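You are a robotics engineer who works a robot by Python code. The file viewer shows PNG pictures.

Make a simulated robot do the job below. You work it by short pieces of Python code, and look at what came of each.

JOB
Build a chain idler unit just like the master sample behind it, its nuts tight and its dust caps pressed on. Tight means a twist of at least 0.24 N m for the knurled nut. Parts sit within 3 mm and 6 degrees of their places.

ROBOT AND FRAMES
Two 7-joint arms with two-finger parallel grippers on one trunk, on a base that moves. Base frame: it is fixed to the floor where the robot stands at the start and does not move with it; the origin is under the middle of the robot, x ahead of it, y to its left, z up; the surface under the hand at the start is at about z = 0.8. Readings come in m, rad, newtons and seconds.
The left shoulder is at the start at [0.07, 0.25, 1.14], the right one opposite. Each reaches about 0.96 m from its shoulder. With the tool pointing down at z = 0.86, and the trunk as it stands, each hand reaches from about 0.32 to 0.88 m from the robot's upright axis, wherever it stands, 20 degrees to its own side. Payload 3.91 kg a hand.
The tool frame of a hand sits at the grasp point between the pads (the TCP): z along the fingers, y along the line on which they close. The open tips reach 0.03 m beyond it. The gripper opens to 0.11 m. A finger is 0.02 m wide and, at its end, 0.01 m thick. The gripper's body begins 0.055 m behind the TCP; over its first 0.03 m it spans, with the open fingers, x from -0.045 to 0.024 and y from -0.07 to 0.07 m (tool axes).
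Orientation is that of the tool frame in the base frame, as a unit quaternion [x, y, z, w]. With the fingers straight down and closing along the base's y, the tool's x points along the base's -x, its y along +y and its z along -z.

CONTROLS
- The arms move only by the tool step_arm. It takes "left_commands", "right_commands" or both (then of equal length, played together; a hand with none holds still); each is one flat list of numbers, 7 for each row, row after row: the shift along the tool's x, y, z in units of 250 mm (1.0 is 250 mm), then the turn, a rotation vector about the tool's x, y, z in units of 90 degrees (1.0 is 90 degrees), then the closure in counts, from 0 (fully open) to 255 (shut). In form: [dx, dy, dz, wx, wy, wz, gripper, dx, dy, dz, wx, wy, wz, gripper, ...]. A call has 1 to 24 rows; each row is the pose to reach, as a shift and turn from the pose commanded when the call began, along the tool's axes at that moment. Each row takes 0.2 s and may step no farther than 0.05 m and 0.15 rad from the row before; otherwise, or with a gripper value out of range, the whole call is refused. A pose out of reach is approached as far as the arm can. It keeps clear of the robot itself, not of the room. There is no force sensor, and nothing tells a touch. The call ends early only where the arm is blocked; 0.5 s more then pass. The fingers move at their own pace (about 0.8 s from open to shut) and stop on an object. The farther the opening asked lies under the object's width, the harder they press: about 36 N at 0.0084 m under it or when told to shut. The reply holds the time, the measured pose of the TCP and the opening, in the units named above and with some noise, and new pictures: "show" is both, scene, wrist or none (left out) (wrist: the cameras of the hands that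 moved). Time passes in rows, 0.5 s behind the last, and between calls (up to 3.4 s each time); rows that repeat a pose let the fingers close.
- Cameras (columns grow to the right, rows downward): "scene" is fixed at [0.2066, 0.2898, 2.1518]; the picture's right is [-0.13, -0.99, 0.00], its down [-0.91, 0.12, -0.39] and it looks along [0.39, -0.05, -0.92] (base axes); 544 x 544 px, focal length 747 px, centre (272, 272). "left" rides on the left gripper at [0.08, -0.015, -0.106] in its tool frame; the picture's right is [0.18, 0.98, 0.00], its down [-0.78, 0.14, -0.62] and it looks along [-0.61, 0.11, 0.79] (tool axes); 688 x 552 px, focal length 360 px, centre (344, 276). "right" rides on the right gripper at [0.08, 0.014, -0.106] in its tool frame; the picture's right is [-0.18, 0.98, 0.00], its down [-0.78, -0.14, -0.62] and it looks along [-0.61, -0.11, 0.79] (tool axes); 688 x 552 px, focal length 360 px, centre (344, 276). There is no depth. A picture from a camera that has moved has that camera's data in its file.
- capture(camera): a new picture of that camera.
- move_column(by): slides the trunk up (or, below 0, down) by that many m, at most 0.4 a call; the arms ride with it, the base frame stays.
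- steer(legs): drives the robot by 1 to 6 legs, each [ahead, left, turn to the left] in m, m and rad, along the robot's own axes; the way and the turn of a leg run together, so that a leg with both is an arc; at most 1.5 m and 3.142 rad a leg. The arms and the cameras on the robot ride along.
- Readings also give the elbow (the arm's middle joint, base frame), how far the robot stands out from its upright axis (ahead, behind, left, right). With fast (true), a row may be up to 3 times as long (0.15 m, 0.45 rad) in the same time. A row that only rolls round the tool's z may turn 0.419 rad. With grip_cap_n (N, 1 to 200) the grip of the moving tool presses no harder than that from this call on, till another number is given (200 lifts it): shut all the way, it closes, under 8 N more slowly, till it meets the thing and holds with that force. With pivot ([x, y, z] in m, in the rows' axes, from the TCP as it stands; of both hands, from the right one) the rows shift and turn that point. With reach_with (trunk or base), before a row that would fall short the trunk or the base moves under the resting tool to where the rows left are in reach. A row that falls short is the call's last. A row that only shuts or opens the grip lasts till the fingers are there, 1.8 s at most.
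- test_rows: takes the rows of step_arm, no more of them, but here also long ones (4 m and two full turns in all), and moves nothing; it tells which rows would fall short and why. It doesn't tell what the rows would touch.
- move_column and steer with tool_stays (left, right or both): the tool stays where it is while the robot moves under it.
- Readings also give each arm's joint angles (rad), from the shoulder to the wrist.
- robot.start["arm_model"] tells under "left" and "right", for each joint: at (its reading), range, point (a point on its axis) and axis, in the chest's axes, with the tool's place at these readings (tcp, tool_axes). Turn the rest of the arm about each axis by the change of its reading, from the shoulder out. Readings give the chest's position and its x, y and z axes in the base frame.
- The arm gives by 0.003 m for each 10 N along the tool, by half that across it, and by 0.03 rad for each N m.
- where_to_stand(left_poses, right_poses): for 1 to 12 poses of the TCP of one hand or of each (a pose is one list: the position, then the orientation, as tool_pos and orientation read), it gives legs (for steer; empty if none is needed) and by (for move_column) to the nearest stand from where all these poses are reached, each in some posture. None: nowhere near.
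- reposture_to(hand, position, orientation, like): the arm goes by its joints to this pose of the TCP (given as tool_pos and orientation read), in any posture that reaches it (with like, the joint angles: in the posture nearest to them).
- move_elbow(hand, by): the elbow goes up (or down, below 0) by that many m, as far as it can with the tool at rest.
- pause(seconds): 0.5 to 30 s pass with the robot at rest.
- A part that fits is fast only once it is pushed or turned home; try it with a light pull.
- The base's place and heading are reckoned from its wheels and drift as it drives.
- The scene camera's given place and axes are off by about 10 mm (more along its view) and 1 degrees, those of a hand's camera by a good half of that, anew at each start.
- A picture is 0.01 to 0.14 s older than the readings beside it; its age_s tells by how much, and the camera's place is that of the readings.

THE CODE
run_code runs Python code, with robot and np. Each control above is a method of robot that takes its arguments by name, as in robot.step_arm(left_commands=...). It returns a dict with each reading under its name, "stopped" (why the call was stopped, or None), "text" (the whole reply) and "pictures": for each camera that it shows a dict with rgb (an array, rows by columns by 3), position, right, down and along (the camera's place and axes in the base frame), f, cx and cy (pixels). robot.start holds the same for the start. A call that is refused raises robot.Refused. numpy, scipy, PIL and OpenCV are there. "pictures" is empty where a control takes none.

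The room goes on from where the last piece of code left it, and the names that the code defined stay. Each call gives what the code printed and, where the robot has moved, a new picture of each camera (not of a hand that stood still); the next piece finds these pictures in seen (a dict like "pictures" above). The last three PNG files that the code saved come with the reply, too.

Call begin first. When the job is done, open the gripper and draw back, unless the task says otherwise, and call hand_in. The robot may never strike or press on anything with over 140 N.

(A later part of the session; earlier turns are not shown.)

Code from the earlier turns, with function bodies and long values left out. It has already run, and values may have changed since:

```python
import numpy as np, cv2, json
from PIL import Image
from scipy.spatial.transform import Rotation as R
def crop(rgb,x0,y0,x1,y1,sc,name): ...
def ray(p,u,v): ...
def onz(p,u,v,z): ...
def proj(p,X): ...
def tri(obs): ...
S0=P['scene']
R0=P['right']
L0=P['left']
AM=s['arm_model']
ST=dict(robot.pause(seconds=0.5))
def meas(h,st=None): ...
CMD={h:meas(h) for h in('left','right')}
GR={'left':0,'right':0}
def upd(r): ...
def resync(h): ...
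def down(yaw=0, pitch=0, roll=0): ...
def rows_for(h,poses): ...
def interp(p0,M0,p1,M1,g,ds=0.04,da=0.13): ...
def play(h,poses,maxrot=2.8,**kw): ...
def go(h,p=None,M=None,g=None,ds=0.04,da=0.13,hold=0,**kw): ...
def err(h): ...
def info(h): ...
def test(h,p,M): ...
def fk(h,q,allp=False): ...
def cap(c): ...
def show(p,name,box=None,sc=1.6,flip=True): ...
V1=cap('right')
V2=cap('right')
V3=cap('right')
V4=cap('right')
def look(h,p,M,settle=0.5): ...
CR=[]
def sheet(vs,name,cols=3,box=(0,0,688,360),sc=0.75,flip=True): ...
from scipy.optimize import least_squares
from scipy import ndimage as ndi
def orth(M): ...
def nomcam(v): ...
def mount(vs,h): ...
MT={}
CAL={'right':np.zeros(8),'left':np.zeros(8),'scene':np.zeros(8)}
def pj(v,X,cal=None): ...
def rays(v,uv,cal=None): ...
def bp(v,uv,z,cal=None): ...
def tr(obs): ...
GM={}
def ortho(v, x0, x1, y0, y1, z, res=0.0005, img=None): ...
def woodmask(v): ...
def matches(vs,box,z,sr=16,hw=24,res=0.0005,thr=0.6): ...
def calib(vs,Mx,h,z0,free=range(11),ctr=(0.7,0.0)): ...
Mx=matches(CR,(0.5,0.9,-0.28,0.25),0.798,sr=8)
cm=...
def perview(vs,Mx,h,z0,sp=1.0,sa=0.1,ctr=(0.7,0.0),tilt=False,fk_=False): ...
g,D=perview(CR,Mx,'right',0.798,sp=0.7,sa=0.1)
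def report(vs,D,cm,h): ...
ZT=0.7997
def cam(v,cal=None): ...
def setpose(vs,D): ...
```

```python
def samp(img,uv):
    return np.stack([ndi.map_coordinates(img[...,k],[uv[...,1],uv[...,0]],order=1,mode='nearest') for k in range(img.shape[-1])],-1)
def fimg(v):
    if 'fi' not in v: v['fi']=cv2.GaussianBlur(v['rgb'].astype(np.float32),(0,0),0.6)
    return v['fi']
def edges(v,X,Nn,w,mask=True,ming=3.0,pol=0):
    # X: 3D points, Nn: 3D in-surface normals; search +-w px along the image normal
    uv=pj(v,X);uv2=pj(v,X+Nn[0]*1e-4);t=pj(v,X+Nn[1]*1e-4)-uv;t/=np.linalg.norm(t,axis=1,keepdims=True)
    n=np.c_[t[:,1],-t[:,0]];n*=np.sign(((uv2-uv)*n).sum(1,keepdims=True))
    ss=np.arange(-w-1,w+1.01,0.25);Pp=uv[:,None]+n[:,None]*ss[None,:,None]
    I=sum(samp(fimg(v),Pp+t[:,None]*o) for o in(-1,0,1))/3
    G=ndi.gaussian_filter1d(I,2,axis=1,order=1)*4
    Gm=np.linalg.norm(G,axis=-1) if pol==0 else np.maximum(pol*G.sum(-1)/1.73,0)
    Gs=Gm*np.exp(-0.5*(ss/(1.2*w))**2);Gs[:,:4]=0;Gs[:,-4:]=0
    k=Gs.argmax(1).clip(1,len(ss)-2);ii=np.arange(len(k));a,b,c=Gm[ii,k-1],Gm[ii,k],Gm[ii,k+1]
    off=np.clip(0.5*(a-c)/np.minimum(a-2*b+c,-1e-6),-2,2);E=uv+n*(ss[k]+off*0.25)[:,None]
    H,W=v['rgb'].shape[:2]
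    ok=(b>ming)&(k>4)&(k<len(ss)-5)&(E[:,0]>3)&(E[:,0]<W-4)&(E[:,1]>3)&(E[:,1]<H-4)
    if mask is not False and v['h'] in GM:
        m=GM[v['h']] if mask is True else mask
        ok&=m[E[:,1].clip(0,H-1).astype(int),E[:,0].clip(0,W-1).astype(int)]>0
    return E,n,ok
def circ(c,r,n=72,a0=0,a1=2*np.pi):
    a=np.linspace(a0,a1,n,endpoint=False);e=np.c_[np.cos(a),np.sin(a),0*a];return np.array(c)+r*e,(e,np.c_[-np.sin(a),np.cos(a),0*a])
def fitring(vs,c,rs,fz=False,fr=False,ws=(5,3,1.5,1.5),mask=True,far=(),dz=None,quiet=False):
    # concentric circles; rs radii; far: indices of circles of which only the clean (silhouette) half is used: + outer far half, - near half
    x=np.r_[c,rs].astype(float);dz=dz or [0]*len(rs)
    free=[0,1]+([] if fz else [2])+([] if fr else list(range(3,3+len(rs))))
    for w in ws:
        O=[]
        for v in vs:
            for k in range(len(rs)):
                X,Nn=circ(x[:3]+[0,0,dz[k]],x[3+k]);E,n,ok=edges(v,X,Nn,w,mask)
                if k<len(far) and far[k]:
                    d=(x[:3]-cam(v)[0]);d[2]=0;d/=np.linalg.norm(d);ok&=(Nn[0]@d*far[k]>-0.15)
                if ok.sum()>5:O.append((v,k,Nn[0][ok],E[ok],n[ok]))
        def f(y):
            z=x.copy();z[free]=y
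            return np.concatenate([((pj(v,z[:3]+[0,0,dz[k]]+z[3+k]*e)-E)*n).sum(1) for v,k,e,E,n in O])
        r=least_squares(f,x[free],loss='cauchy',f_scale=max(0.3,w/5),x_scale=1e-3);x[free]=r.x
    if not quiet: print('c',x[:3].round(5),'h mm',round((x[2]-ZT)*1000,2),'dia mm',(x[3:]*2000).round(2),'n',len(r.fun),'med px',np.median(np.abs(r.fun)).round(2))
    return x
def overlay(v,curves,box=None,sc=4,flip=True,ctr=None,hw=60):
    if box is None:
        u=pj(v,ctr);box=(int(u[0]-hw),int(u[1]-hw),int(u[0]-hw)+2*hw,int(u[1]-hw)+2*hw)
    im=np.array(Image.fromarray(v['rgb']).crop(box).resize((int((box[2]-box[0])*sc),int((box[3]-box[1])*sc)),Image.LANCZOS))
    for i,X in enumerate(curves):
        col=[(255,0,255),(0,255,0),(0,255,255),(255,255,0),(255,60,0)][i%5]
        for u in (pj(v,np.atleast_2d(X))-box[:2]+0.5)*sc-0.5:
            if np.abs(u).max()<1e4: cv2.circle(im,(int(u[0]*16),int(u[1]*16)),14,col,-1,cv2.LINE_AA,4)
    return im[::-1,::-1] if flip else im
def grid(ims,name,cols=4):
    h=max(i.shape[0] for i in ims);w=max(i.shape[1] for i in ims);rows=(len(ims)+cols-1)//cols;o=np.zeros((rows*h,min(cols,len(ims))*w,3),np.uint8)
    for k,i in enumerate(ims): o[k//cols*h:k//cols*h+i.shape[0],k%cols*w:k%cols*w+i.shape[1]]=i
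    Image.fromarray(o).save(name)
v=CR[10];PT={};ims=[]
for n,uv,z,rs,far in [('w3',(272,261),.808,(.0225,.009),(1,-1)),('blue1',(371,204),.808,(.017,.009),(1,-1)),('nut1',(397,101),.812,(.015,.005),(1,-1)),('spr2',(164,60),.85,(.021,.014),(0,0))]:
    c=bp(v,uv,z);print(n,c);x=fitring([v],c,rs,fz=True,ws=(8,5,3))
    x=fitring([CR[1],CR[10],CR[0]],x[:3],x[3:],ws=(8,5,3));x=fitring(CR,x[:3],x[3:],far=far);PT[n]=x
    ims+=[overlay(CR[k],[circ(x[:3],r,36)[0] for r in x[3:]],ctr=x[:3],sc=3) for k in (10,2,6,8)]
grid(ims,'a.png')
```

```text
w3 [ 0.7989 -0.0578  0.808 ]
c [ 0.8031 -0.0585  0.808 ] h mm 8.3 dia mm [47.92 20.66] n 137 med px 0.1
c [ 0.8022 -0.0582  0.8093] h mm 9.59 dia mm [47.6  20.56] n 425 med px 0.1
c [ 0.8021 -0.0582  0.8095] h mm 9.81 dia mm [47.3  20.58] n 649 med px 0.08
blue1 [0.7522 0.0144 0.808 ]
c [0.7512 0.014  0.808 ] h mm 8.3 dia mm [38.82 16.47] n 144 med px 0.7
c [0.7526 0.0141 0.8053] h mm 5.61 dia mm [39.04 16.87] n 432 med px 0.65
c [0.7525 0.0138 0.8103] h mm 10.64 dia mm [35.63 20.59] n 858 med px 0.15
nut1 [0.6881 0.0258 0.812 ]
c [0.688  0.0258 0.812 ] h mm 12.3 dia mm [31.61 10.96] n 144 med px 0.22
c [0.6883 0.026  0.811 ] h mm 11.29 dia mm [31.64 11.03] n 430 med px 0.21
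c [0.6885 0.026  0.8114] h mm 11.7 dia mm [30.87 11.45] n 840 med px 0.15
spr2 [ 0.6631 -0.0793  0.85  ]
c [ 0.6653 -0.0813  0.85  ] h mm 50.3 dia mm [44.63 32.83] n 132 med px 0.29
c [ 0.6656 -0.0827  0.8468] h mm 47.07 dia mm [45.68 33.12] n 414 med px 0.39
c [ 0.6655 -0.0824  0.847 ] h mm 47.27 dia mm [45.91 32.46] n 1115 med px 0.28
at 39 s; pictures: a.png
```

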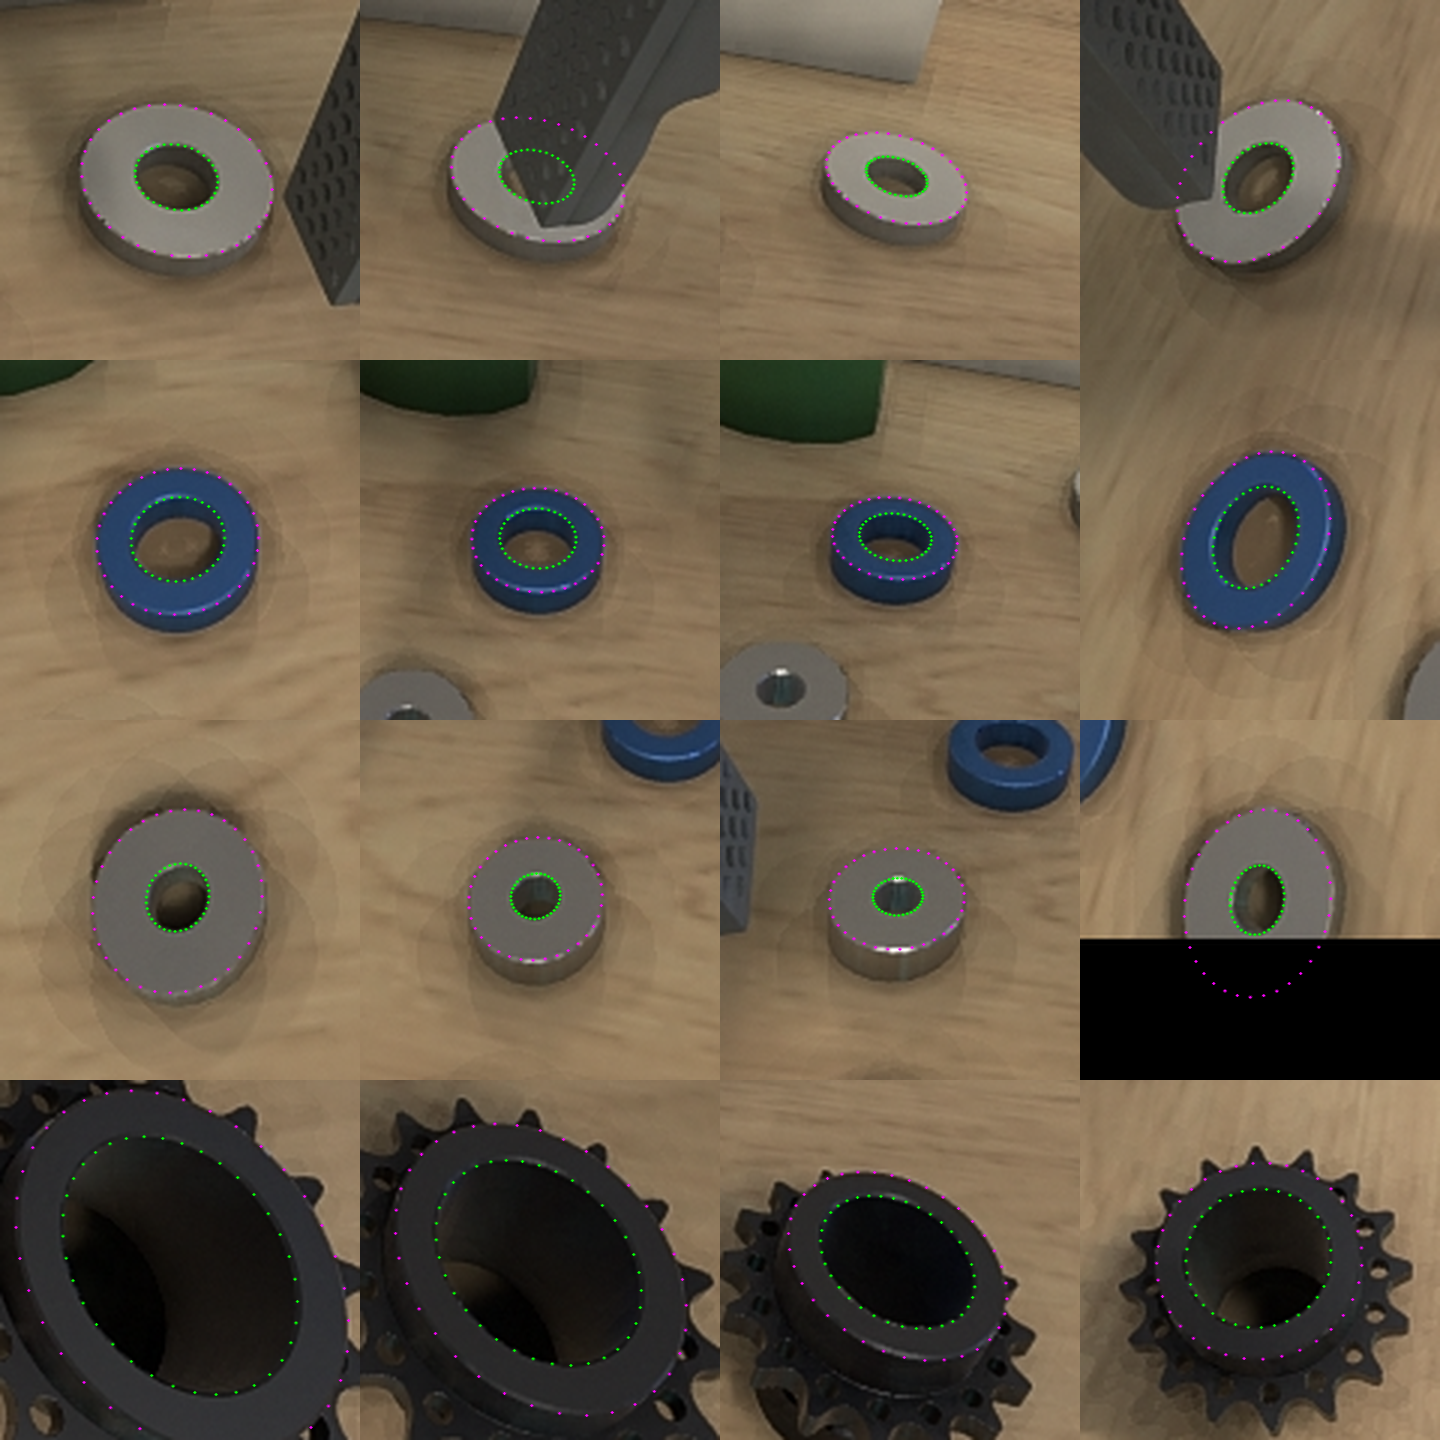

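```python
ims=[]
def up(u,w,sc=2,box=(0,0,688,552)): return (box[2]-u/sc-0.5,box[3]-w/sc-0.5)
def shp(u,w,k): return (688-(u-516*(k%3))/0.75-0.5,360-(w-270*(k//3))/0.75-0.5)
for n,v,uv,z,rs,far in [('lA',CR[4],up(772,536),.807,(.0055,),(0,)),('lB',CR[4],up(569,681),.807,(.0055,),(0,)),('lC',CR[3],shp(82,452,3),.807,(.0055,),(0,)),('gA',CR[4],up(1137,625),.858,(.004,),(0,)),('gB',CR[4],up(1178,739),.858,(.004,),(0,)),('bush2',CR[8],shp(1436,710,8),.85,(.015,.01),(0,0)),('nut2',CR[4],up(552,885),.8115,(.0155,.0055),(1,-1)),('blue2',CR[4],up(327,928),.81,(.018,.01),(1,-1))]:
    c=bp(v,uv,z);print(n,c);x=fitring([v],c,rs,fz=True,ws=(4,3),quiet=True)
    vs=[u for u in CR if 20<pj(u,c)[0]<668 and 10<pj(u,c)[1]<500 and GM['right'][int(pj(u,c)[1]),int(pj(u,c)[0])]]
    x=fitring(vs,x[:3],x[3:],far=far,ws=(6,4,2,1.5));PT[n]=x
    ims+=[overlay(u,[circ(x[:3],r,24)[0] for r in x[3:]],ctr=x[:3],sc=2.5,hw=45) for u in (vs*3)[:3]]
grid(ims,'a.png',6)
d=lambda a,b:np.linalg.norm(PT[a][:2]-PT[b][:2])*1000
print(d('lA','lB'),d('lB','lC'),d('lA','lC'),d('gA','gB'))
cL=tr([(V3,*up(517,237,2.6,(150,0,688,330))),(V4,*up(429,349,2.6,(100,0,638,330)))])
cM=tr([(V2,*up(691,202,2.6,(150,0,688,330))),(V3,*up(785,215,2.6,(150,0,688,330))),(V4,*up(688,198,2.6,(100,0,638,330)))])
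cR=tr([(V2,*up(968,190,2.6,(150,0,688,330))),(V3,*up(904,299,2.6,(150,0,688,330))),(V4,*up(995,197,2.6,(100,0,638,330)))])
print(cL,cM,cR,[np.linalg.norm(a[0]-b[0]) for a,b in((cL,cM),(cM,cR),(cL,cR))],sep='\n')
```

```text
lA [0.7047 0.1355 0.807 ]
c [0.7052 0.1352 0.8074] h mm 7.74 dia mm [11.22] n 555 med px 0.12
lB [0.6272 0.0754 0.807 ]
c [0.6276 0.0751 0.8074] h mm 7.73 dia mm [11.36] n 432 med px 0.1
lC [0.5366 0.1134 0.807 ]
c [0.5372 0.1137 0.8071] h mm 7.44 dia mm [11.25] n 144 med px 0.12
gA [0.8109 0.0842 0.858 ]
c [0.8133 0.0849 0.8553] h mm 55.61 dia mm [8.54] n 347 med px 0.08
gB [0.8147 0.0488 0.858 ]
c [0.8168 0.0492 0.8554] h mm 55.65 dia mm [8.58] n 475 med px 0.1
bush2 [ 0.5634 -0.0758  0.85  ]
c [ 0.564  -0.0758  0.8522] h mm 52.51 dia mm [28.13 20.28] n 248 med px 0.07
nut2 [0.6266 0.0077 0.8115]
c [0.6267 0.0078 0.8115] h mm 11.75 dia mm [30.71 11.5 ] n 547 med px 0.17
blue2 [ 0.557  -0.0046  0.81  ]
c [ 0.2242 -0.072  -0.0464] h mm -846.05 dia mm [148.65  92.69] n 80 med px 0.12
98.25774538752374 98.30706835237714 169.45854138529646 35.895011563681386
(array([0.9032, 0.165 , 1.0101]), [[-0.1, 0.2], [-0.0, -0.3]])
(array([0.9644, 0.0875, 1.0092]), [[0.2, 1.2], [-0.4, -0.2], [0.0, -1.1]])
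(array([ 0.9252, -0.0032,  1.0096]), [[0.6, 1.5], [-0.6, -0.7], [-0.1, -0.9]])
[np.float64(0.09870101137045247), np.float64(0.09887219926110041), np.float64(0.16968845298910865)]
at 39 s; pictures: a.png
```

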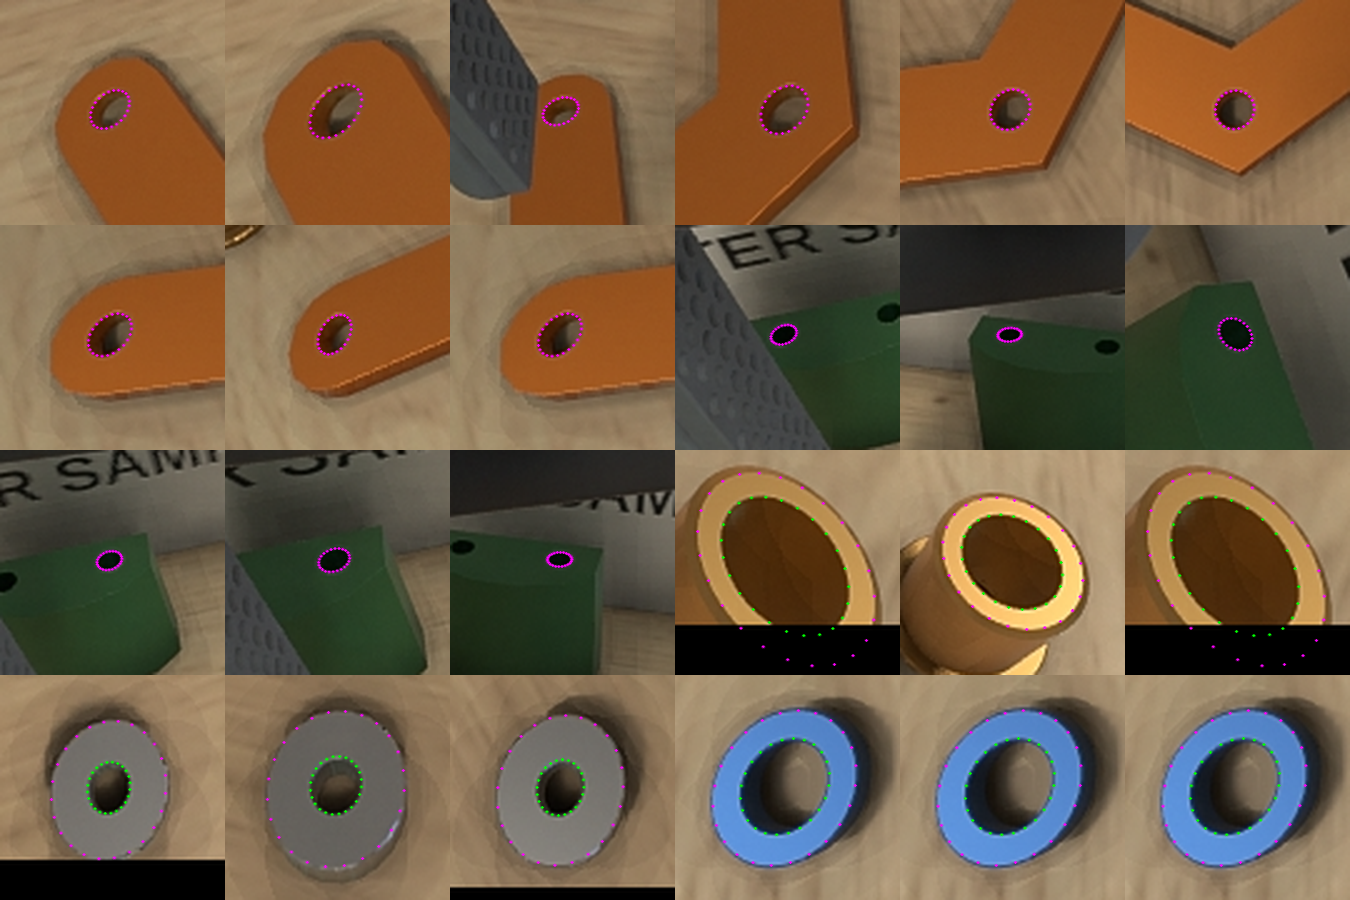

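```python
PT['blue2']=np.array([0.557,-0.0046,0.810,0.018,0.010])
go('right',[0.66,-0.05,1.03],down(10,10));go('right',[0.60,-0.2,1.06],down(10,15));info('right')
test('left',[0.64,0.43,1.10],down(0,15))
go('left',[0.64,0.43,1.10],down(0,15));info('left')
r=upd(robot.move_column(by=0.22,tool_stays='both'));print(r['text'])
```

```text
right pos [ 0.5981 -0.2025  1.0638] err mm [-1.9 -2.5  3.8] deg [ 0.09 -0.34  0.08] w 0.1103 q [1.648, 0.789, -1.349, 1.868, 1.491, -1.651, 0.892] elb [0.3655, -0.5206, 1.1569] chest [0.0048, -0.0013, 1.1276]
every row is in reach
left pos [0.641  0.427  1.1006] err mm [ 1.  -3.   0.6] deg [0.1  0.3  0.13] w 0.1097 q [1.684, -0.414, 1.306, 1.583, 1.703, 1.775, 2.007] elb [0.4399, 0.1069, 1.1719] chest [0.0062, -0.0001, 1.1238]
t: 45.5
left_tool_pos: [0.641, 0.4277, 1.0989]
left_orientation: [-0.001, 0.992, 0.001, 0.129]
left_grip_width: 0.1097
left_joint angles: [1.382, -0.414, 1.197, 1.667, 1.972, 1.772, 2.012]
left_elbow: [0.4416, 0.1054, 1.1778]
left hand out of reach, approached as far as the arm can: row 1
right_tool_pos: [0.5985, -0.2019, 1.0626]
right_orientation: [-0.086, 0.988, 0.011, 0.131]
right_grip_width: 0.1103
right_joint angles: [1.482, 0.817, -1.433, 1.918, 1.321, -1.499, 0.922]
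right_elbow: [0.3552, -0.5275, 1.2174]
trunk travel left (down, up): [-0.673, 0.267]
robot x, y, heading: [-0.0023, 0.0027, -0.003]
stands out: [0.669, 0.29, 0.498, 0.603]
chest position: [0.0054, -0.0009, 1.2394]
chest axes: [[1.0, 0.0, -0.0044], [0.0, 1.0, 0.0007], [0.0044, -0.0007, 1.0]]
at 45 s; pictures: scene, right, left
```

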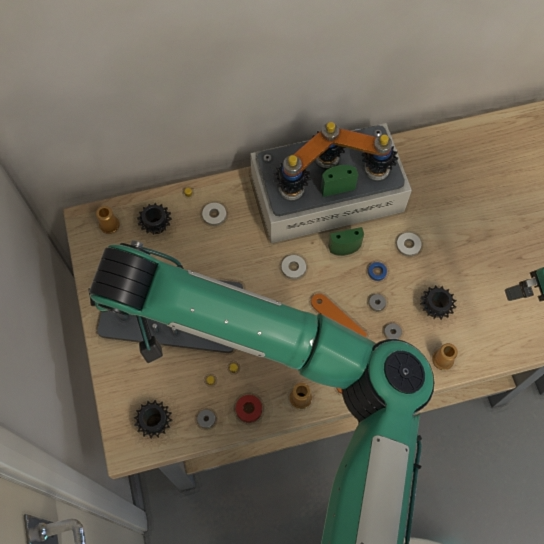

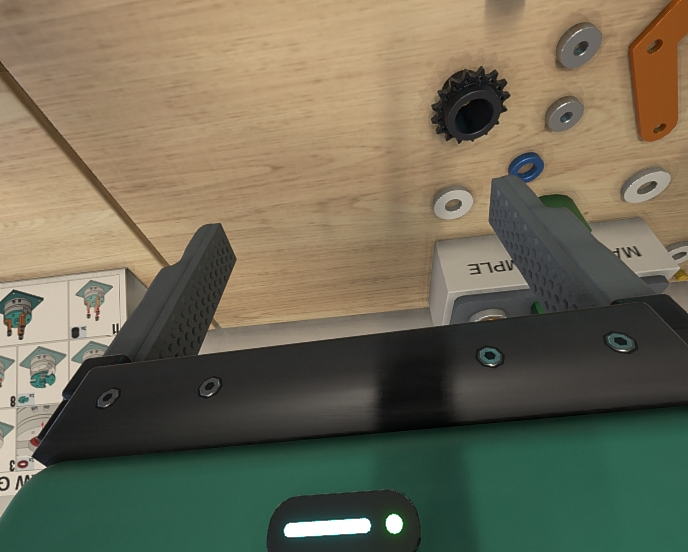

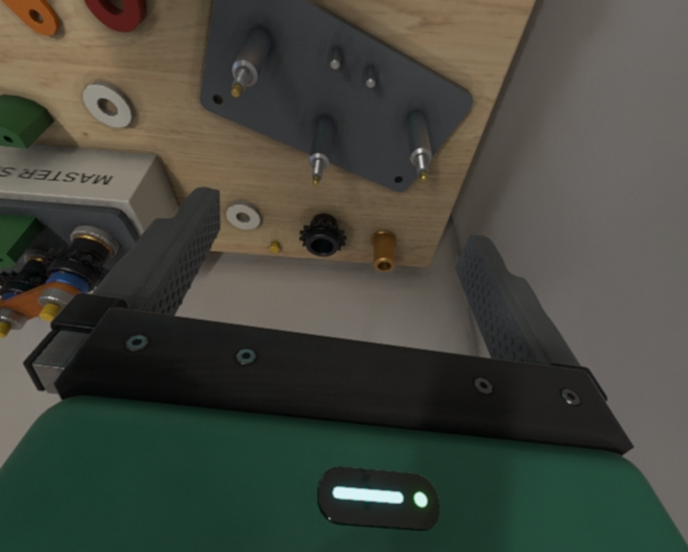

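```python
resync('left');resync('right')
go('left',[0.68,0.43,1.08],down(0,50));info('left')
r=upd(robot.move_elbow(hand='left',by=-0.15));print(r['text'])
```

```text
left pos [0.6682 0.4287 1.0865] err mm [-11.8  -1.3   6.5] deg [0.11 9.65 0.3 ] w 0.1097 q [1.091, -0.37, 0.979, 1.827, 2.613, 1.717, 2.128] elb [0.4119, 0.1204, 1.073] chest [0.0052, -0.0003, 1.2373]
t: 48.7
left_tool_pos: [0.6671, 0.4303, 1.0854]
left_orientation: [-0.001, 0.939, 0.002, 0.344]
left_grip_width: 0.1097
left_joint angles: [0.895, -0.204, 0.709, 1.827, 2.85, 1.827, 2.377]
left_elbow: [0.3866, 0.1809, 1.0037]
left hand out of reach, approached as far as the arm can: row 1
right_tool_pos: [0.5985, -0.2015, 1.0633]
right_orientation: [-0.086, 0.988, 0.011, 0.131]
right_grip_width: 0.1103
right_joint angles: [1.484, 0.817, -1.431, 1.918, 1.325, -1.501, 0.92]
right_elbow: [0.3579, -0.527, 1.212]
trunk travel left (down, up): [-0.673, 0.267]
robot x, y, heading: [-0.0023, 0.0027, -0.003]
stands out: [0.695, 0.29, 0.499, 0.602]
chest position: [0.0052, -0.0011, 1.2368]
chest axes: [[1.0, -0.0001, -0.004], [0.0001, 1.0, 0.0], [0.004, 0.0, 1.0]]
at 49 s; pictures: scene, left
```

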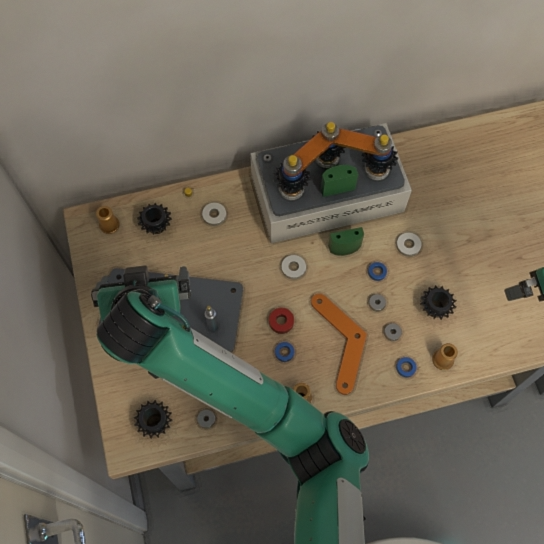

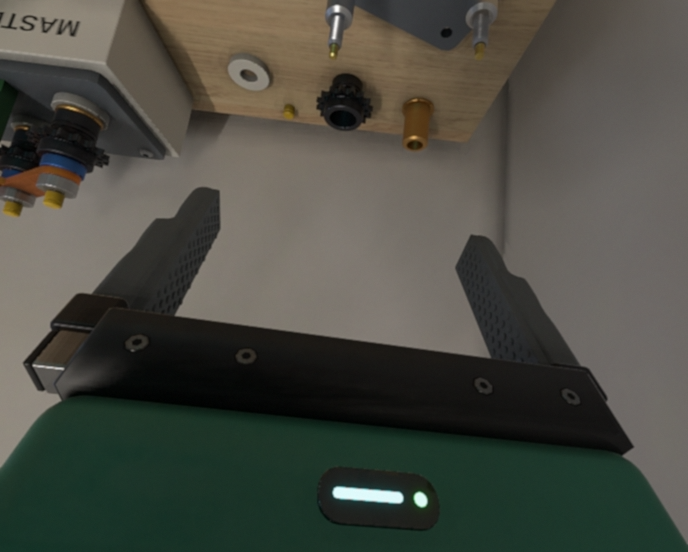

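```python
def upd(r):
    for k,v in r.items():
        if k!='pictures': ST[k]=v
    if r.get('stopped'): print('STOPPED:',r['stopped'])
    keys=set(r.keys())
    ex=[l for l in r.get('text','').split('\n') if l.split(':')[0] not in keys]
    ST['extra']=ex
    if ex: print('MSG:',ex)
    return r
def play(h,poses,maxrot=2.8,**kw):
    i=0;r=None
    while i<len(poses):
        ch=[]
        for q in poses[i:i+24]:
            if ch and np.linalg.norm(R.from_matrix(CMD[h][1].T@q[1]).as_rotvec())>maxrot: break
            ch.append(q)
        r=upd(robot.step_arm(**{h+'_commands':rows_for(h,ch)},**kw))
        i+=len(ch);GR[h]=ch[-1][2]
        CMD[h]=(np.array(ch[-1][0]),np.array(ch[-1][1]))
        if r.get('stopped') or any('reach' in l or 'block' in l or 'short' in l for l in ST['extra']):
            resync(h);return False
    return True
resync('left')
def chest(st=None):
    st=st or ST;return np.array(st['chest position'],float),orth(np.array(st['chest axes']).T)
def fkw(h,q,ch=None):
    c,C=ch or chest();p,M,pts=fk(h,q,True);return c+C@p,C@M,pts@C.T+c
def ik(h,p,M,q0,ch=None,elbow=None,w=0.02):
    rg=np.array(AM[h]['range']);q0=np.array(q0,float)
    def f(q):
        pp,MM,pts=fkw(h,q,ch);e=np.r_[(pp-p)*10,R.from_matrix(MM@M.T).as_rotvec()*2,w*(q-q0)]
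        if elbow is not None: e=np.r_[e,0.3*(pts[3]-elbow)]
        return e
    r=least_squares(f,np.clip(q0,rg[:,0]+0.02,rg[:,1]-0.02),bounds=(rg[:,0]+0.01,rg[:,1]-0.01));return r.x,np.linalg.norm(r.fun[:6])
def path(h,qs,n=6):
    for qa,qb in zip(qs[:-1],qs[1:]):
        for t in np.linspace(0,1,n):
            q=np.array(qa)*(1-t)+np.array(qb)*t;p,M,pts=fkw(h,q);print(q.round(2),'tcp',p.round(2),'cam',(p+M@[0.09,0,-0.106]).round(2),'wr',pts[5].round(2),'el',pts[3].round(2))
qa=np.array(ST['left_joint angles'])
for q7 in (0,):
    qb,e=ik('left',np.array([0.70,0.33,1.12]),down(0,60),[0.7,0.1,0,1.5,0,-1,0]);print(qb,e)
qm=np.array([0.75,0.0,0.15,1.55,1.5,0.0,1.2])
path('left',[qa,qm,qb])
```

```text
[ 0.5963  0.1701  0.0879  1.9272  0.1918 -1.4864 -0.0219] 0.00014218346321363503
[ 0.9  -0.2   0.71  1.83  2.85  1.83  2.38] tcp [0.66 0.43 1.09] cam [0.53 0.43 1.11] wr [0.54 0.43 1.23] el [0.39 0.18 1.  ]
[ 0.87 -0.16  0.6   1.77  2.58  1.46  2.14] tcp [0.68 0.49 1.12] cam [0.55 0.47 1.13] wr [0.56 0.41 1.24] el [0.38 0.19 0.99]
[ 0.84 -0.12  0.49  1.72  2.31  1.1   1.91] tcp [0.7  0.53 1.18] cam [0.56 0.5  1.19] wr [0.59 0.38 1.23] el [0.38 0.21 0.98]
[ 0.81 -0.08  0.37  1.66  2.04  0.73  1.67] tcp [0.72 0.51 1.25] cam [0.58 0.47 1.27] wr [0.61 0.36 1.23] el [0.37 0.22 0.97]
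[ 0.78 -0.04  0.26  1.61  1.77  0.37  1.44] tcp [0.75 0.44 1.31] cam [0.62 0.39 1.32] wr [0.63 0.33 1.21] el [0.36 0.24 0.97]
[0.75 0.   0.15 1.55 1.5  0.   1.2 ] tcp [0.78 0.34 1.31] cam [0.66 0.28 1.31] wr [0.64 0.31 1.19] el [0.36 0.25 0.96]
[0.75 0.   0.15 1.55 1.5  0.   1.2 ] tcp [0.78 0.34 1.31] cam [0.66 0.28 1.31] wr [0.64 0.31 1.19] el [0.36 0.25 0.96]
[ 0.72  0.03  0.14  1.63  1.24 -0.3   0.96] tcp [0.77 0.29 1.31] cam [0.65 0.23 1.28] wr [0.62 0.32 1.19] el [0.35 0.27 0.95]
[ 0.69  0.07  0.13  1.7   0.98 -0.59  0.71] tcp [0.76 0.26 1.28] cam [0.65 0.21 1.22] wr [0.6  0.32 1.2 ] el [0.34 0.28 0.94]
[ 0.66  0.1   0.11  1.78  0.72 -0.89  0.47] tcp [0.76 0.26 1.22] cam [0.64 0.23 1.16] wr [0.58 0.33 1.2 ] el [0.33 0.29 0.93]
[ 0.63  0.14  0.1   1.85  0.45 -1.19  0.22] tcp [0.74 0.28 1.17] cam [0.61 0.28 1.11] wr [0.56 0.33 1.21] el [0.32 0.3  0.93]
[ 0.6   0.17  0.09  1.93  0.19 -1.49 -0.02] tcp [0.7  0.33 1.12] cam [0.56 0.33 1.1 ] wr [0.54 0.33 1.21] el [0.31 0.32 0.92]
at 49 s; pictures: none, as the robot has not moved
```

```python
q1=np.array([0.85,0.0,0.15,1.6,2.8,1.3,2.4]);q2=np.array([0.85,0.0,0.1,1.55,2.4,0.3,2.0]);q3=np.array([0.85,0.0,0.1,1.55,0.5,-0.35,0.3]);q4=np.array([0.8,0.1,0.05,1.5,0.1,-1.4,0.0])
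path('left',[qa,q1,q2,q3,q4],4)
def joints(h,q):
    p,M,_=fkw(h,q)
    r=upd(robot.reposture_to(hand=h,position=[float(x) for x in p],orientation=[float(x) for x in R.from_matrix(orth(M)).as_quat()],like=[float(x) for x in q]))
    resync(h);info(h);return np.abs(np.array(ST[h+'_joint angles'])-q).max()
print(joints('left',q1))
```

```text
[ 0.9  -0.2   0.71  1.83  2.85  1.83  2.38] tcp [0.66 0.43 1.09] cam [0.53 0.43 1.11] wr [0.54 0.43 1.23] el [0.39 0.18 1.  ]
[ 0.88 -0.14  0.52  1.75  2.83  1.65  2.38] tcp [0.71 0.43 1.13] cam [0.57 0.42 1.14] wr [0.57 0.39 1.26] el [0.39 0.2  1.  ]
[ 0.86 -0.07  0.34  1.68  2.82  1.48  2.39] tcp [0.75 0.41 1.16] cam [0.61 0.41 1.16] wr [0.61 0.35 1.27] el [0.39 0.23 0.99]
[0.85 0.   0.15 1.6  2.8  1.3  2.4 ] tcp [0.79 0.38 1.18] cam [0.65 0.39 1.17] wr [0.63 0.31 1.26] el [0.38 0.25 0.99]
[0.85 0.   0.15 1.6  2.8  1.3  2.4 ] tcp [0.79 0.38 1.18] cam [0.65 0.39 1.17] wr [0.63 0.31 1.26] el [0.38 0.25 0.99]
[0.85 0.   0.13 1.58 2.67 0.97 2.27] tcp [0.81 0.39 1.24] cam [0.67 0.41 1.2 ] wr [0.64 0.3  1.25] el [0.38 0.25 0.99]
[0.85 0.   0.12 1.57 2.53 0.63 2.13] tcp [0.81 0.38 1.3 ] cam [0.68 0.41 1.25] wr [0.64 0.29 1.25] el [0.38 0.25 0.99]
[0.85 0.   0.1  1.55 2.4  0.3  2.  ] tcp [0.8  0.34 1.35] cam [0.68 0.4  1.3 ] wr [0.65 0.29 1.25] el [0.38 0.25 0.99]
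[0.85 0.   0.1  1.55 2.4  0.3  2.  ] tcp [0.8  0.34 1.35] cam [0.68 0.4  1.3 ] wr [0.65 0.29 1.25] el [0.38 0.25 0.99]
[0.85 0.   0.1  1.55 1.77 0.08 1.43] tcp [0.78 0.32 1.38] cam [0.64 0.31 1.37] wr [0.65 0.29 1.25] el [0.38 0.25 0.99]
[ 0.85  0.    0.1   1.55  1.13 -0.13  0.87] tcp [0.78 0.28 1.38] cam [0.68 0.2  1.33] wr [0.65 0.29 1.25] el [0.38 0.25 0.99]
[ 0.85  0.    0.1   1.55  0.5  -0.35  0.3 ] tcp [0.81 0.27 1.34] cam [0.75 0.22 1.23] wr [0.65 0.29 1.25] el [0.38 0.25 0.99]
[ 0.85  0.    0.1   1.55  0.5  -0.35  0.3 ] tcp [0.81 0.27 1.34] cam [0.75 0.22 1.23] wr [0.65 0.29 1.25] el [0.38 0.25 0.99]
[ 0.83  0.03  0.08  1.53  0.37 -0.7   0.2 ] tcp [0.84 0.27 1.26] cam [0.74 0.24 1.17] wr [0.65 0.3  1.23] el [0.38 0.26 0.98]
[ 0.82  0.07  0.07  1.52  0.23 -1.05  0.1 ] tcp [0.84 0.28 1.17] cam [0.71 0.27 1.11] wr [0.65 0.3  1.22] el [0.37 0.28 0.98]
[ 0.8   0.1   0.05  1.5   0.1  -1.4   0.  ] tcp [0.81 0.31 1.09] cam [0.67 0.31 1.08] wr [0.66 0.31 1.21] el [0.37 0.29 0.97]
left pos [0.7909 0.3765 1.1785] err mm [0. 0. 0.] deg [0. 0. 0.] w 0.1097 q [0.894, -0.185, 0.349, 1.618, 2.674, 1.232, 2.203] elb [0.3897, 0.1832, 1.0033] chest [0.0048, -0.0005, 1.2365]
0.19899999999999998
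at 50 s; pictures: scene, left
```

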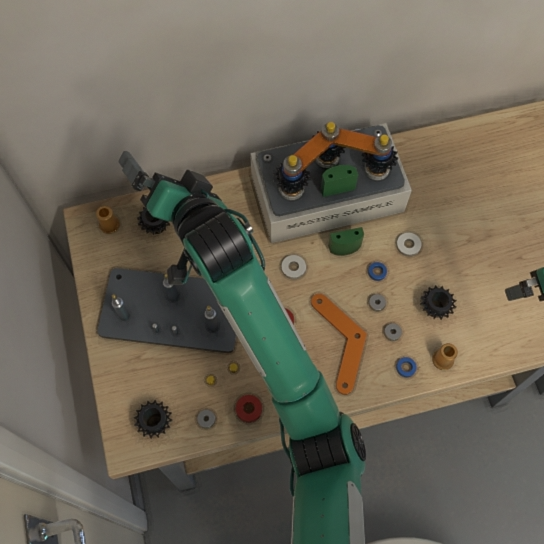

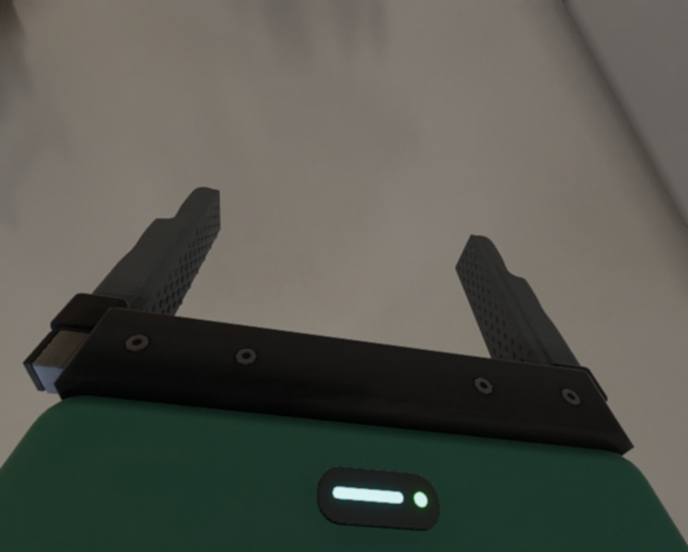

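```python
for q in (q2,q3,q4):
    e=joints('left',q);print(e)
    if e>0.7: break
```

```text
left pos [0.7975 0.3444 1.3482] err mm [0. 0. 0.] deg [0. 0. 0.] w 0.1097 q [0.845, 0.007, 0.093, 1.569, 2.412, 0.312, 1.998] elb [0.3817, 0.2571, 0.9885] chest [0.0048, -0.0003, 1.2366]
0.018999999999999906
left pos [0.8108 0.2755 1.3405] err mm [0. 0. 0.] deg [0. 0. 0.] w 0.1097 q [0.843, -0.002, 0.099, 1.573, 0.476, -0.358, 0.321] elb [0.3813, 0.2519, 0.9861] chest [0.0041, -0.0021, 1.2385]
0.02400000000000002
left pos [0.8059 0.3132 1.0931] err mm [0. 0. 0.] deg [0. 0. 0.] w 0.1097 q [1.166, 0.759, -1.012, 1.525, 0.689, -1.096, 0.775] elb [0.3526, 0.5139, 1.1302] chest [0.0046, -0.0002, 1.237]
1.062
at 58 s; pictures: scene, left
```

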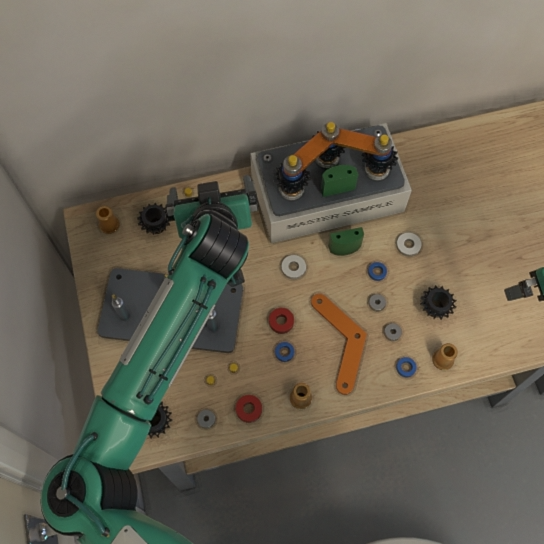

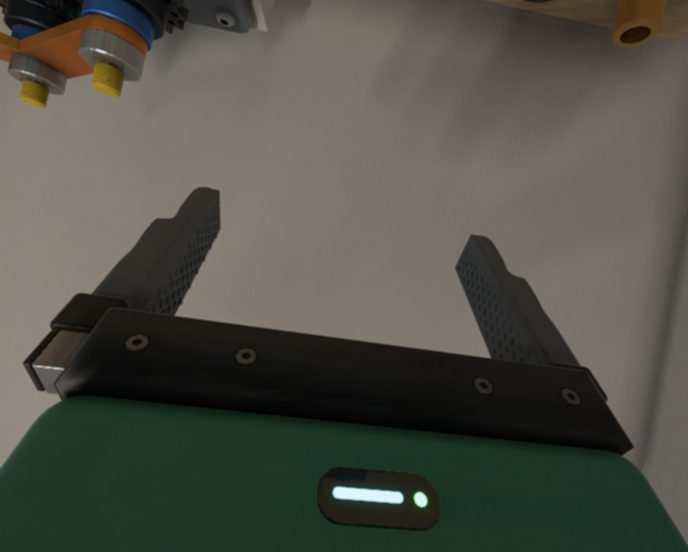

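```python
r=upd(robot.steer(legs=[[0,-0.09,0]]));resync('left');resync('right');info('left');print(ST['robot x, y, heading'],ST['stands out'])
r=upd(robot.move_elbow(hand='left',by=-0.11));info('left')
```

```text
left pos [0.8055 0.2243 1.0926] err mm [0. 0. 0.] deg [0. 0. 0.] w 0.1097 q [1.166, 0.759, -1.012, 1.525, 0.689, -1.096, 0.775] elb [0.3493, 0.4258, 1.1259] chest [0.0048, -0.0889, 1.2379]
[-0.0001, -0.0913, 0.002] [0.837, 0.29, 0.599, 0.602]
left pos [0.8054 0.224  1.0925] err mm [-0.1 -0.3 -0.1] deg [-0.   0.1 -0. ] w 0.1097 q [0.867, 0.475, -0.41, 1.525, 0.426, -1.309, 0.408] elb [0.3567, 0.3401, 1.0189] chest [0.0039, -0.0898, 1.2374]
at 61 s; pictures: scene, right, left
```

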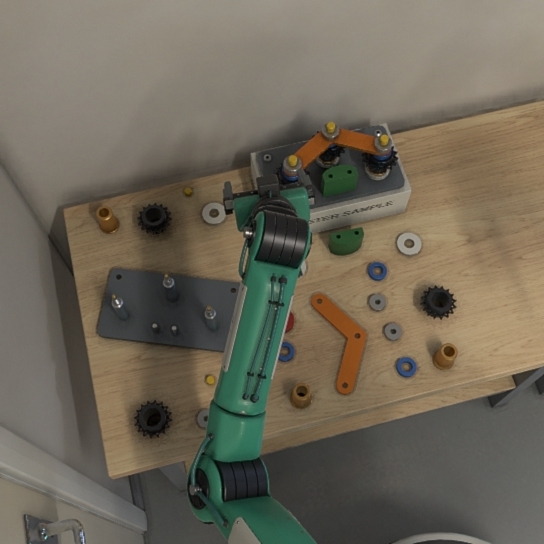

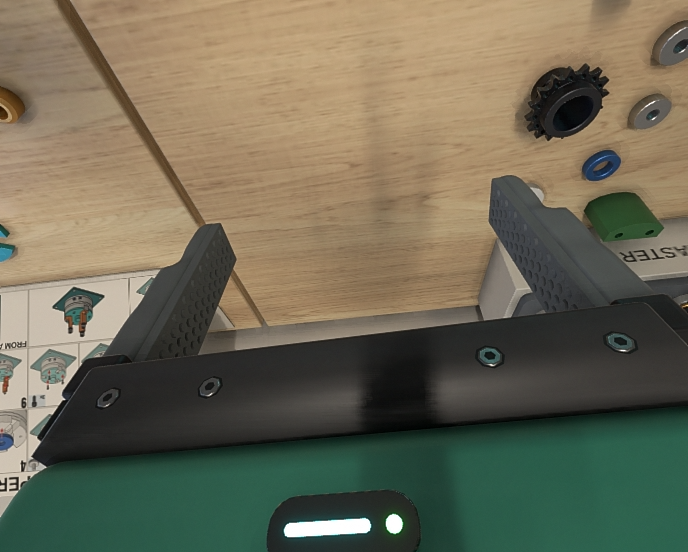

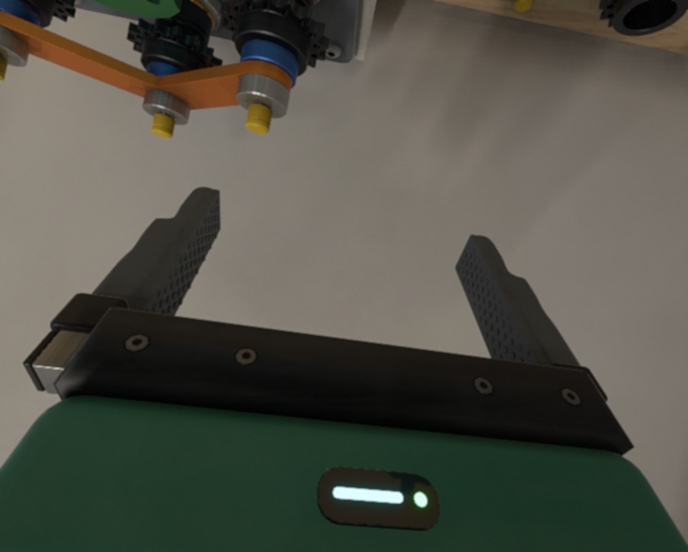

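```python
go('left',[0.76,0.30,1.06],down(0,40));info('left')
r=upd(robot.move_column(by=0.17,tool_stays='both'));info('left');info('right')
r=upd(robot.steer(legs=[[0.15,0.03,0]],tool_stays='both'));resync('left');resync('right');info('left');info('right');print(ST['robot x, y, heading'],ST['stands out'])
```

```text
left pos [0.7596 0.2986 1.0619] err mm [-0.4 -1.4  1.9] deg [ 0.    0.01 -0.  ] w 0.1097 q [0.817, 0.616, -0.354, 1.545, 0.623, -1.456, 0.274] elb [0.3224, 0.3883, 1.027] chest [0.0059, -0.0896, 1.2371]
left pos [0.7592 0.2987 1.0611] err mm [-0.8 -1.3  1.1] deg [-0.04  0.01  0.11] w 0.1097 q [0.597, 0.565, -0.375, 1.412, 0.529, -1.134, 0.246] elb [0.2766, 0.3674, 1.1319] chest [0.0055, -0.0887, 1.405]
right pos [ 0.5995 -0.2888  1.0632] err mm [1.5 0.6 1.1] deg [0. 0. 0.] w 0.1103 q [1.246, 0.787, -1.566, 1.833, 1.066, -1.253, 0.946] elb [0.3537, -0.6062, 1.3137] chest [0.0055, -0.0887, 1.405]
left pos [0.7613 0.2997 1.0606] err mm [0. 0. 0.] deg [0. 0. 0.] w 0.1097 q [0.222, 0.698, -0.278, 1.925, 0.464, -1.237, 0.461] elb [0.3073, 0.4455, 1.1103] chest [0.1552, -0.0581, 1.4097]
right pos [ 0.6004 -0.2888  1.0613] err mm [0. 0. 0.] deg [0. 0. 0.] w 0.1103 q [1.147, 1.028, -1.616, 2.264, 0.887, -1.292, 1.162] elb [0.4276, -0.6428, 1.3167] chest [0.1552, -0.0581, 1.4097]
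[0.1515, -0.0585, -0.003] [0.637, 0.29, 0.588, 0.651]
at 70 s; pictures: scene, left
```

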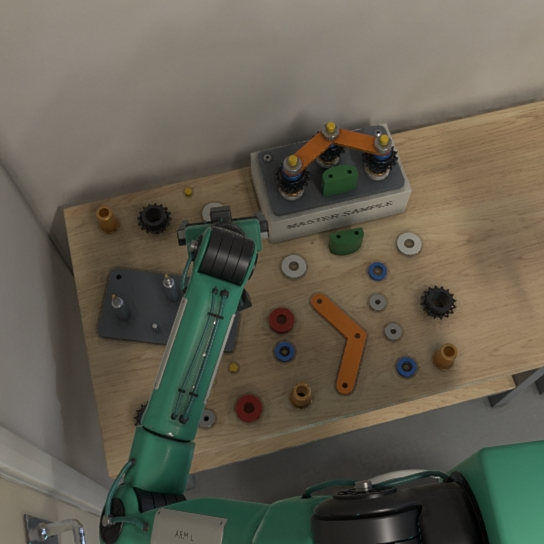

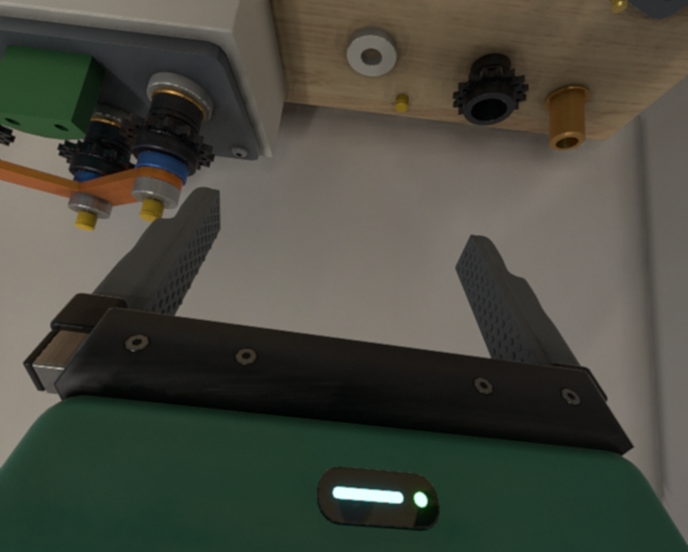

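```python
upd(robot.move_elbow(hand='left',by=-0.045));info('left')
upd(robot.move_elbow(hand='right',by=-0.15));info('right')
def predict(h,poses,q=None):
    q=np.array(ST[h+'_joint angles'] if q is None else q,float);out=[]
    for p,M,_ in poses:
        q,e=ik(h,p,M,q,w=0.01);out.append((q,e,fkw(h,q)[2][3]))
    return out
def pre(h,p,M):
    o=predict(h,interp(*CMD[h],np.array(p,float),M,0));print('pred q',o[-1][0].round(2),'err',max(a[1] for a in o).round(3),'elb',o[-1][2].round(3),'max y',max(a[2][1] for a in o).round(3));return o
pre('left',[0.72,0.38,1.02],down(0,10))
go('left',[0.72,0.38,1.02],down(0,10));info('left')
```

```text
left pos [0.7608 0.2993 1.0608] err mm [-0.5 -0.4  0.2] deg [-0.07  0.11 -0.15] w 0.1097 q [0.176, 0.503, -0.096, 1.925, 0.393, -1.328, 0.257] elb [0.3019, 0.3816, 1.0681] chest [0.1556, -0.06, 1.4092]
right pos [ 0.6008 -0.2901  1.063 ] err mm [ 0.4 -1.3  1.7] deg [0.09 0.12 0.13] w 0.1103 q [0.428, 0.85, -0.763, 2.264, 0.737, -1.646, 0.826] elb [0.3458, -0.6016, 1.1681] chest [0.1533, -0.058, 1.4103]
pred q [ 0.3   0.62 -0.11  1.68  0.63 -1.72  0.15] err 0.0 elb [0.333 0.422 1.104] max y 0.422
left pos [0.7187 0.3827 1.0196] err mm [-1.3  2.7 -0.4] deg [-0.23 -0.21 -0.02] w 0.1097 q [0.281, 0.634, -0.096, 1.7, 0.648, -1.717, 0.154] elb [0.3281, 0.4259, 1.1056] chest [0.1537, -0.0576, 1.4103]
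at 74 s; pictures: scene, left
```

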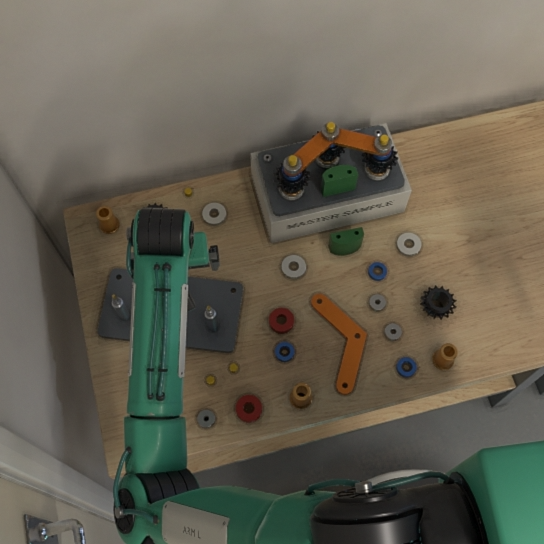

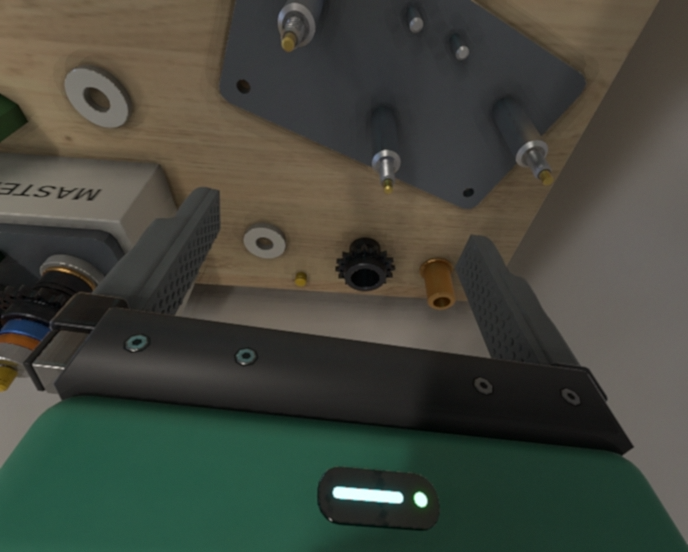

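```python
upd(robot.move_elbow(hand='left',by=-0.035));info('left')
def wall_y(x): return 0.632+0.124*(x-0.525)
def check(h,poses):
    o=predict(h,poses);e=max(a[1] for a in o)
    if e>0.004: print('GUARD: not reachable',round(e,4),o[-1][0].round(2));return False
    if h=='left':
        ey=max(a[2][1] for a in o)
        if ey>0.47: print('GUARD: elbow y',round(ey,3));return False
    for (p,M,_),a in zip(poses,o):
        pts=np.array([p+M@np.array(t) for t in [(0,.07,.03),(0,-.07,.03),(.024,.095,-.07),(.024,-.095,-.07),(-.045,.095,-.07),(-.045,-.095,-.07),(.105,.03,-.11),(.105,-.03,-.11),(0,0,-.24)]])
        if (pts[:,1]>wall_y(pts[:,0])-0.035).any(): print('GUARD: left wall');return False
        if (pts[:,0]>1.005+0.124*(0.4-pts[:,1])+0.03).any(): print('GUARD: back wall');return False
    return True
def go(h,p=None,M=None,g=None,ds=0.04,da=0.13,hold=0,guard=True,**kw):
    p0,M0=CMD[h]
    p=p0 if p is None else np.array(p,float);M=M0 if M is None else M;g=GR[h] if g is None else g
    poses=interp(p0,M0,p,M,g,ds,da)
    if guard and not check(h,poses): raise RuntimeError('guard')
    poses+=[poses[-1]]*hold
    ok=play(h,poses,**kw)
    if not ok: raise RuntimeError('move fell short')
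    return ok
CL=[];cmL=[([0.70,0.40,0.99],(0,5,0)),([0.76,0.40,0.99],(-20,0,0)),([0.72,0.42,0.99],(40,10,0)),([0.72,0.37,0.99],(80,-10,0)),([0.66,0.36,0.99],(30,15,-15)),([0.62,0.38,0.97],(0,20,10)),([0.58,0.36,0.95],(0,5,0)),([0.62,0.32,0.94],(-40,5,0)),([0.64,0.26,0.94],(-80,0,0)),([0.66,0.22,0.94],(-20,10,15)),([0.72,0.20,0.94],(10,5,-10)),([0.78,0.24,0.97],(40,10,0)),([0.82,0.36,0.99],(0,15,0)),([0.83,0.44,0.99],(15,20,0))]
for p,a in cmL:
    CL.append(look('left',p,down(*a)))
sheet(CL,'a.png')
```

```text
left pos [0.7188 0.3815 1.018 ] err mm [-1.2  1.5 -2. ] deg [-0.34 -0.1  -0.03] w 0.1097 q [0.278, 0.452, 0.079, 1.698, 0.459, -1.817, -0.016] elb [0.3366, 0.3682, 1.0724] chest [0.1551, -0.0598, 1.4097]
True [0.7021 0.403  0.9886] [ 2.1  3.  -1.4] [0.   0.07 0.  ] [0.248, 0.478, 0.08, 1.635, 0.473, -1.822, -0.045] [0.3274, 0.3768, 1.0745]
True [0.7622 0.4023 0.9901] [2.2 2.3 0.1] [0.02 0.11 0.19] [0.469, 0.518, -0.105, 1.372, 0.522, -1.815, -0.356] [0.3956, 0.3852, 1.1065]
True [0.7211 0.4212 0.989 ] [ 1.1  1.2 -1. ] [ 0.07 -0.11 -0.07] [0.291, 0.363, 0.173, 1.602, 0.222, -1.794, 0.506] [0.3449, 0.3362, 1.0594]
True [0.7204 0.3711 0.9899] [ 0.4  1.1 -0.1] [-0.09  0.1  -0.1 ] [0.396, 0.255, 0.265, 1.494, 0.307, -2.018, 1.166] [0.3868, 0.2978, 1.0637]
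True [0.6604 0.3597 0.9911] [ 0.4 -0.3  1.1] [-0.1  -0.21 -0.12] [0.01, 0.398, 0.206, 1.902, 0.541, -1.611, 0.456] [0.2442, 0.3515, 1.0441]
True [0.6205 0.379  0.9681] [ 0.5 -1.  -1.9] [ 0.06  0.02 -0.24] [-0.134, 0.572, 0.033, 1.99, 0.351, -1.496, 0.208] [0.1944, 0.4068, 1.0748]
True [0.5794 0.3609 0.9502] [-0.6  0.9  0.2] [ 0.13  0.07 -0.34] [-0.124, 0.579, 0.045, 1.951, 0.579, -1.703, 0.164] [0.2, 0.4101, 1.0762]
True [0.6194 0.3212 0.9399] [-0.6  1.2 -0.1] [-0.05 -0.11 -0.02] [0.035, 0.681, -0.201, 1.855, 0.71, -1.614, -0.363] [0.2526, 0.4384, 1.1021]
True [0.6393 0.261  0.9407] [-0.7  1.   0.7] [-0.16 -0.01 -0.02] [0.244, 0.698, -0.503, 1.819, 0.731, -1.662, -0.853] [0.311, 0.4389, 1.1136]
True [0.659  0.2204 0.941 ] [-1.   0.4  1. ] [-0.02 -0.03  0.04] [0.124, 0.415, -0.38, 1.89, 0.162, -1.682, 0.103] [0.2867, 0.3466, 1.047]
True [0.7191 0.2021 0.9387] [-0.9  2.1 -1.3] [-0.14  0.21  0.09] [0.255, 0.211, -0.11, 1.644, 0.386, -1.737, 0.326] [0.3398, 0.2757, 1.0372]
True [0.7796 0.2381 0.9698] [-0.4 -1.9 -0.2] [ 0.08 -0.1  -0.22] [0.407, 0.147, -0.096, 1.518, 0.058, -1.778, 0.752] [0.3946, 0.2482, 1.0557]
True [0.8204 0.3586 0.9891] [ 0.4 -1.4 -0.9] [-0.13  0.18  0.1 ] [0.478, 0.417, -0.091, 1.382, 0.429, -1.578, 0.007] [0.4071, 0.3509, 1.0926]
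True [0.8305 0.4407 0.9896] [ 0.5  0.7 -0.4] [-0.03 -0.11 -0.18] [0.482, 0.459, 0.007, 1.297, 0.37, -1.456, 0.126] [0.4039, 0.3698, 1.1006]
at 104 s; pictures: scene, left, a.png
```

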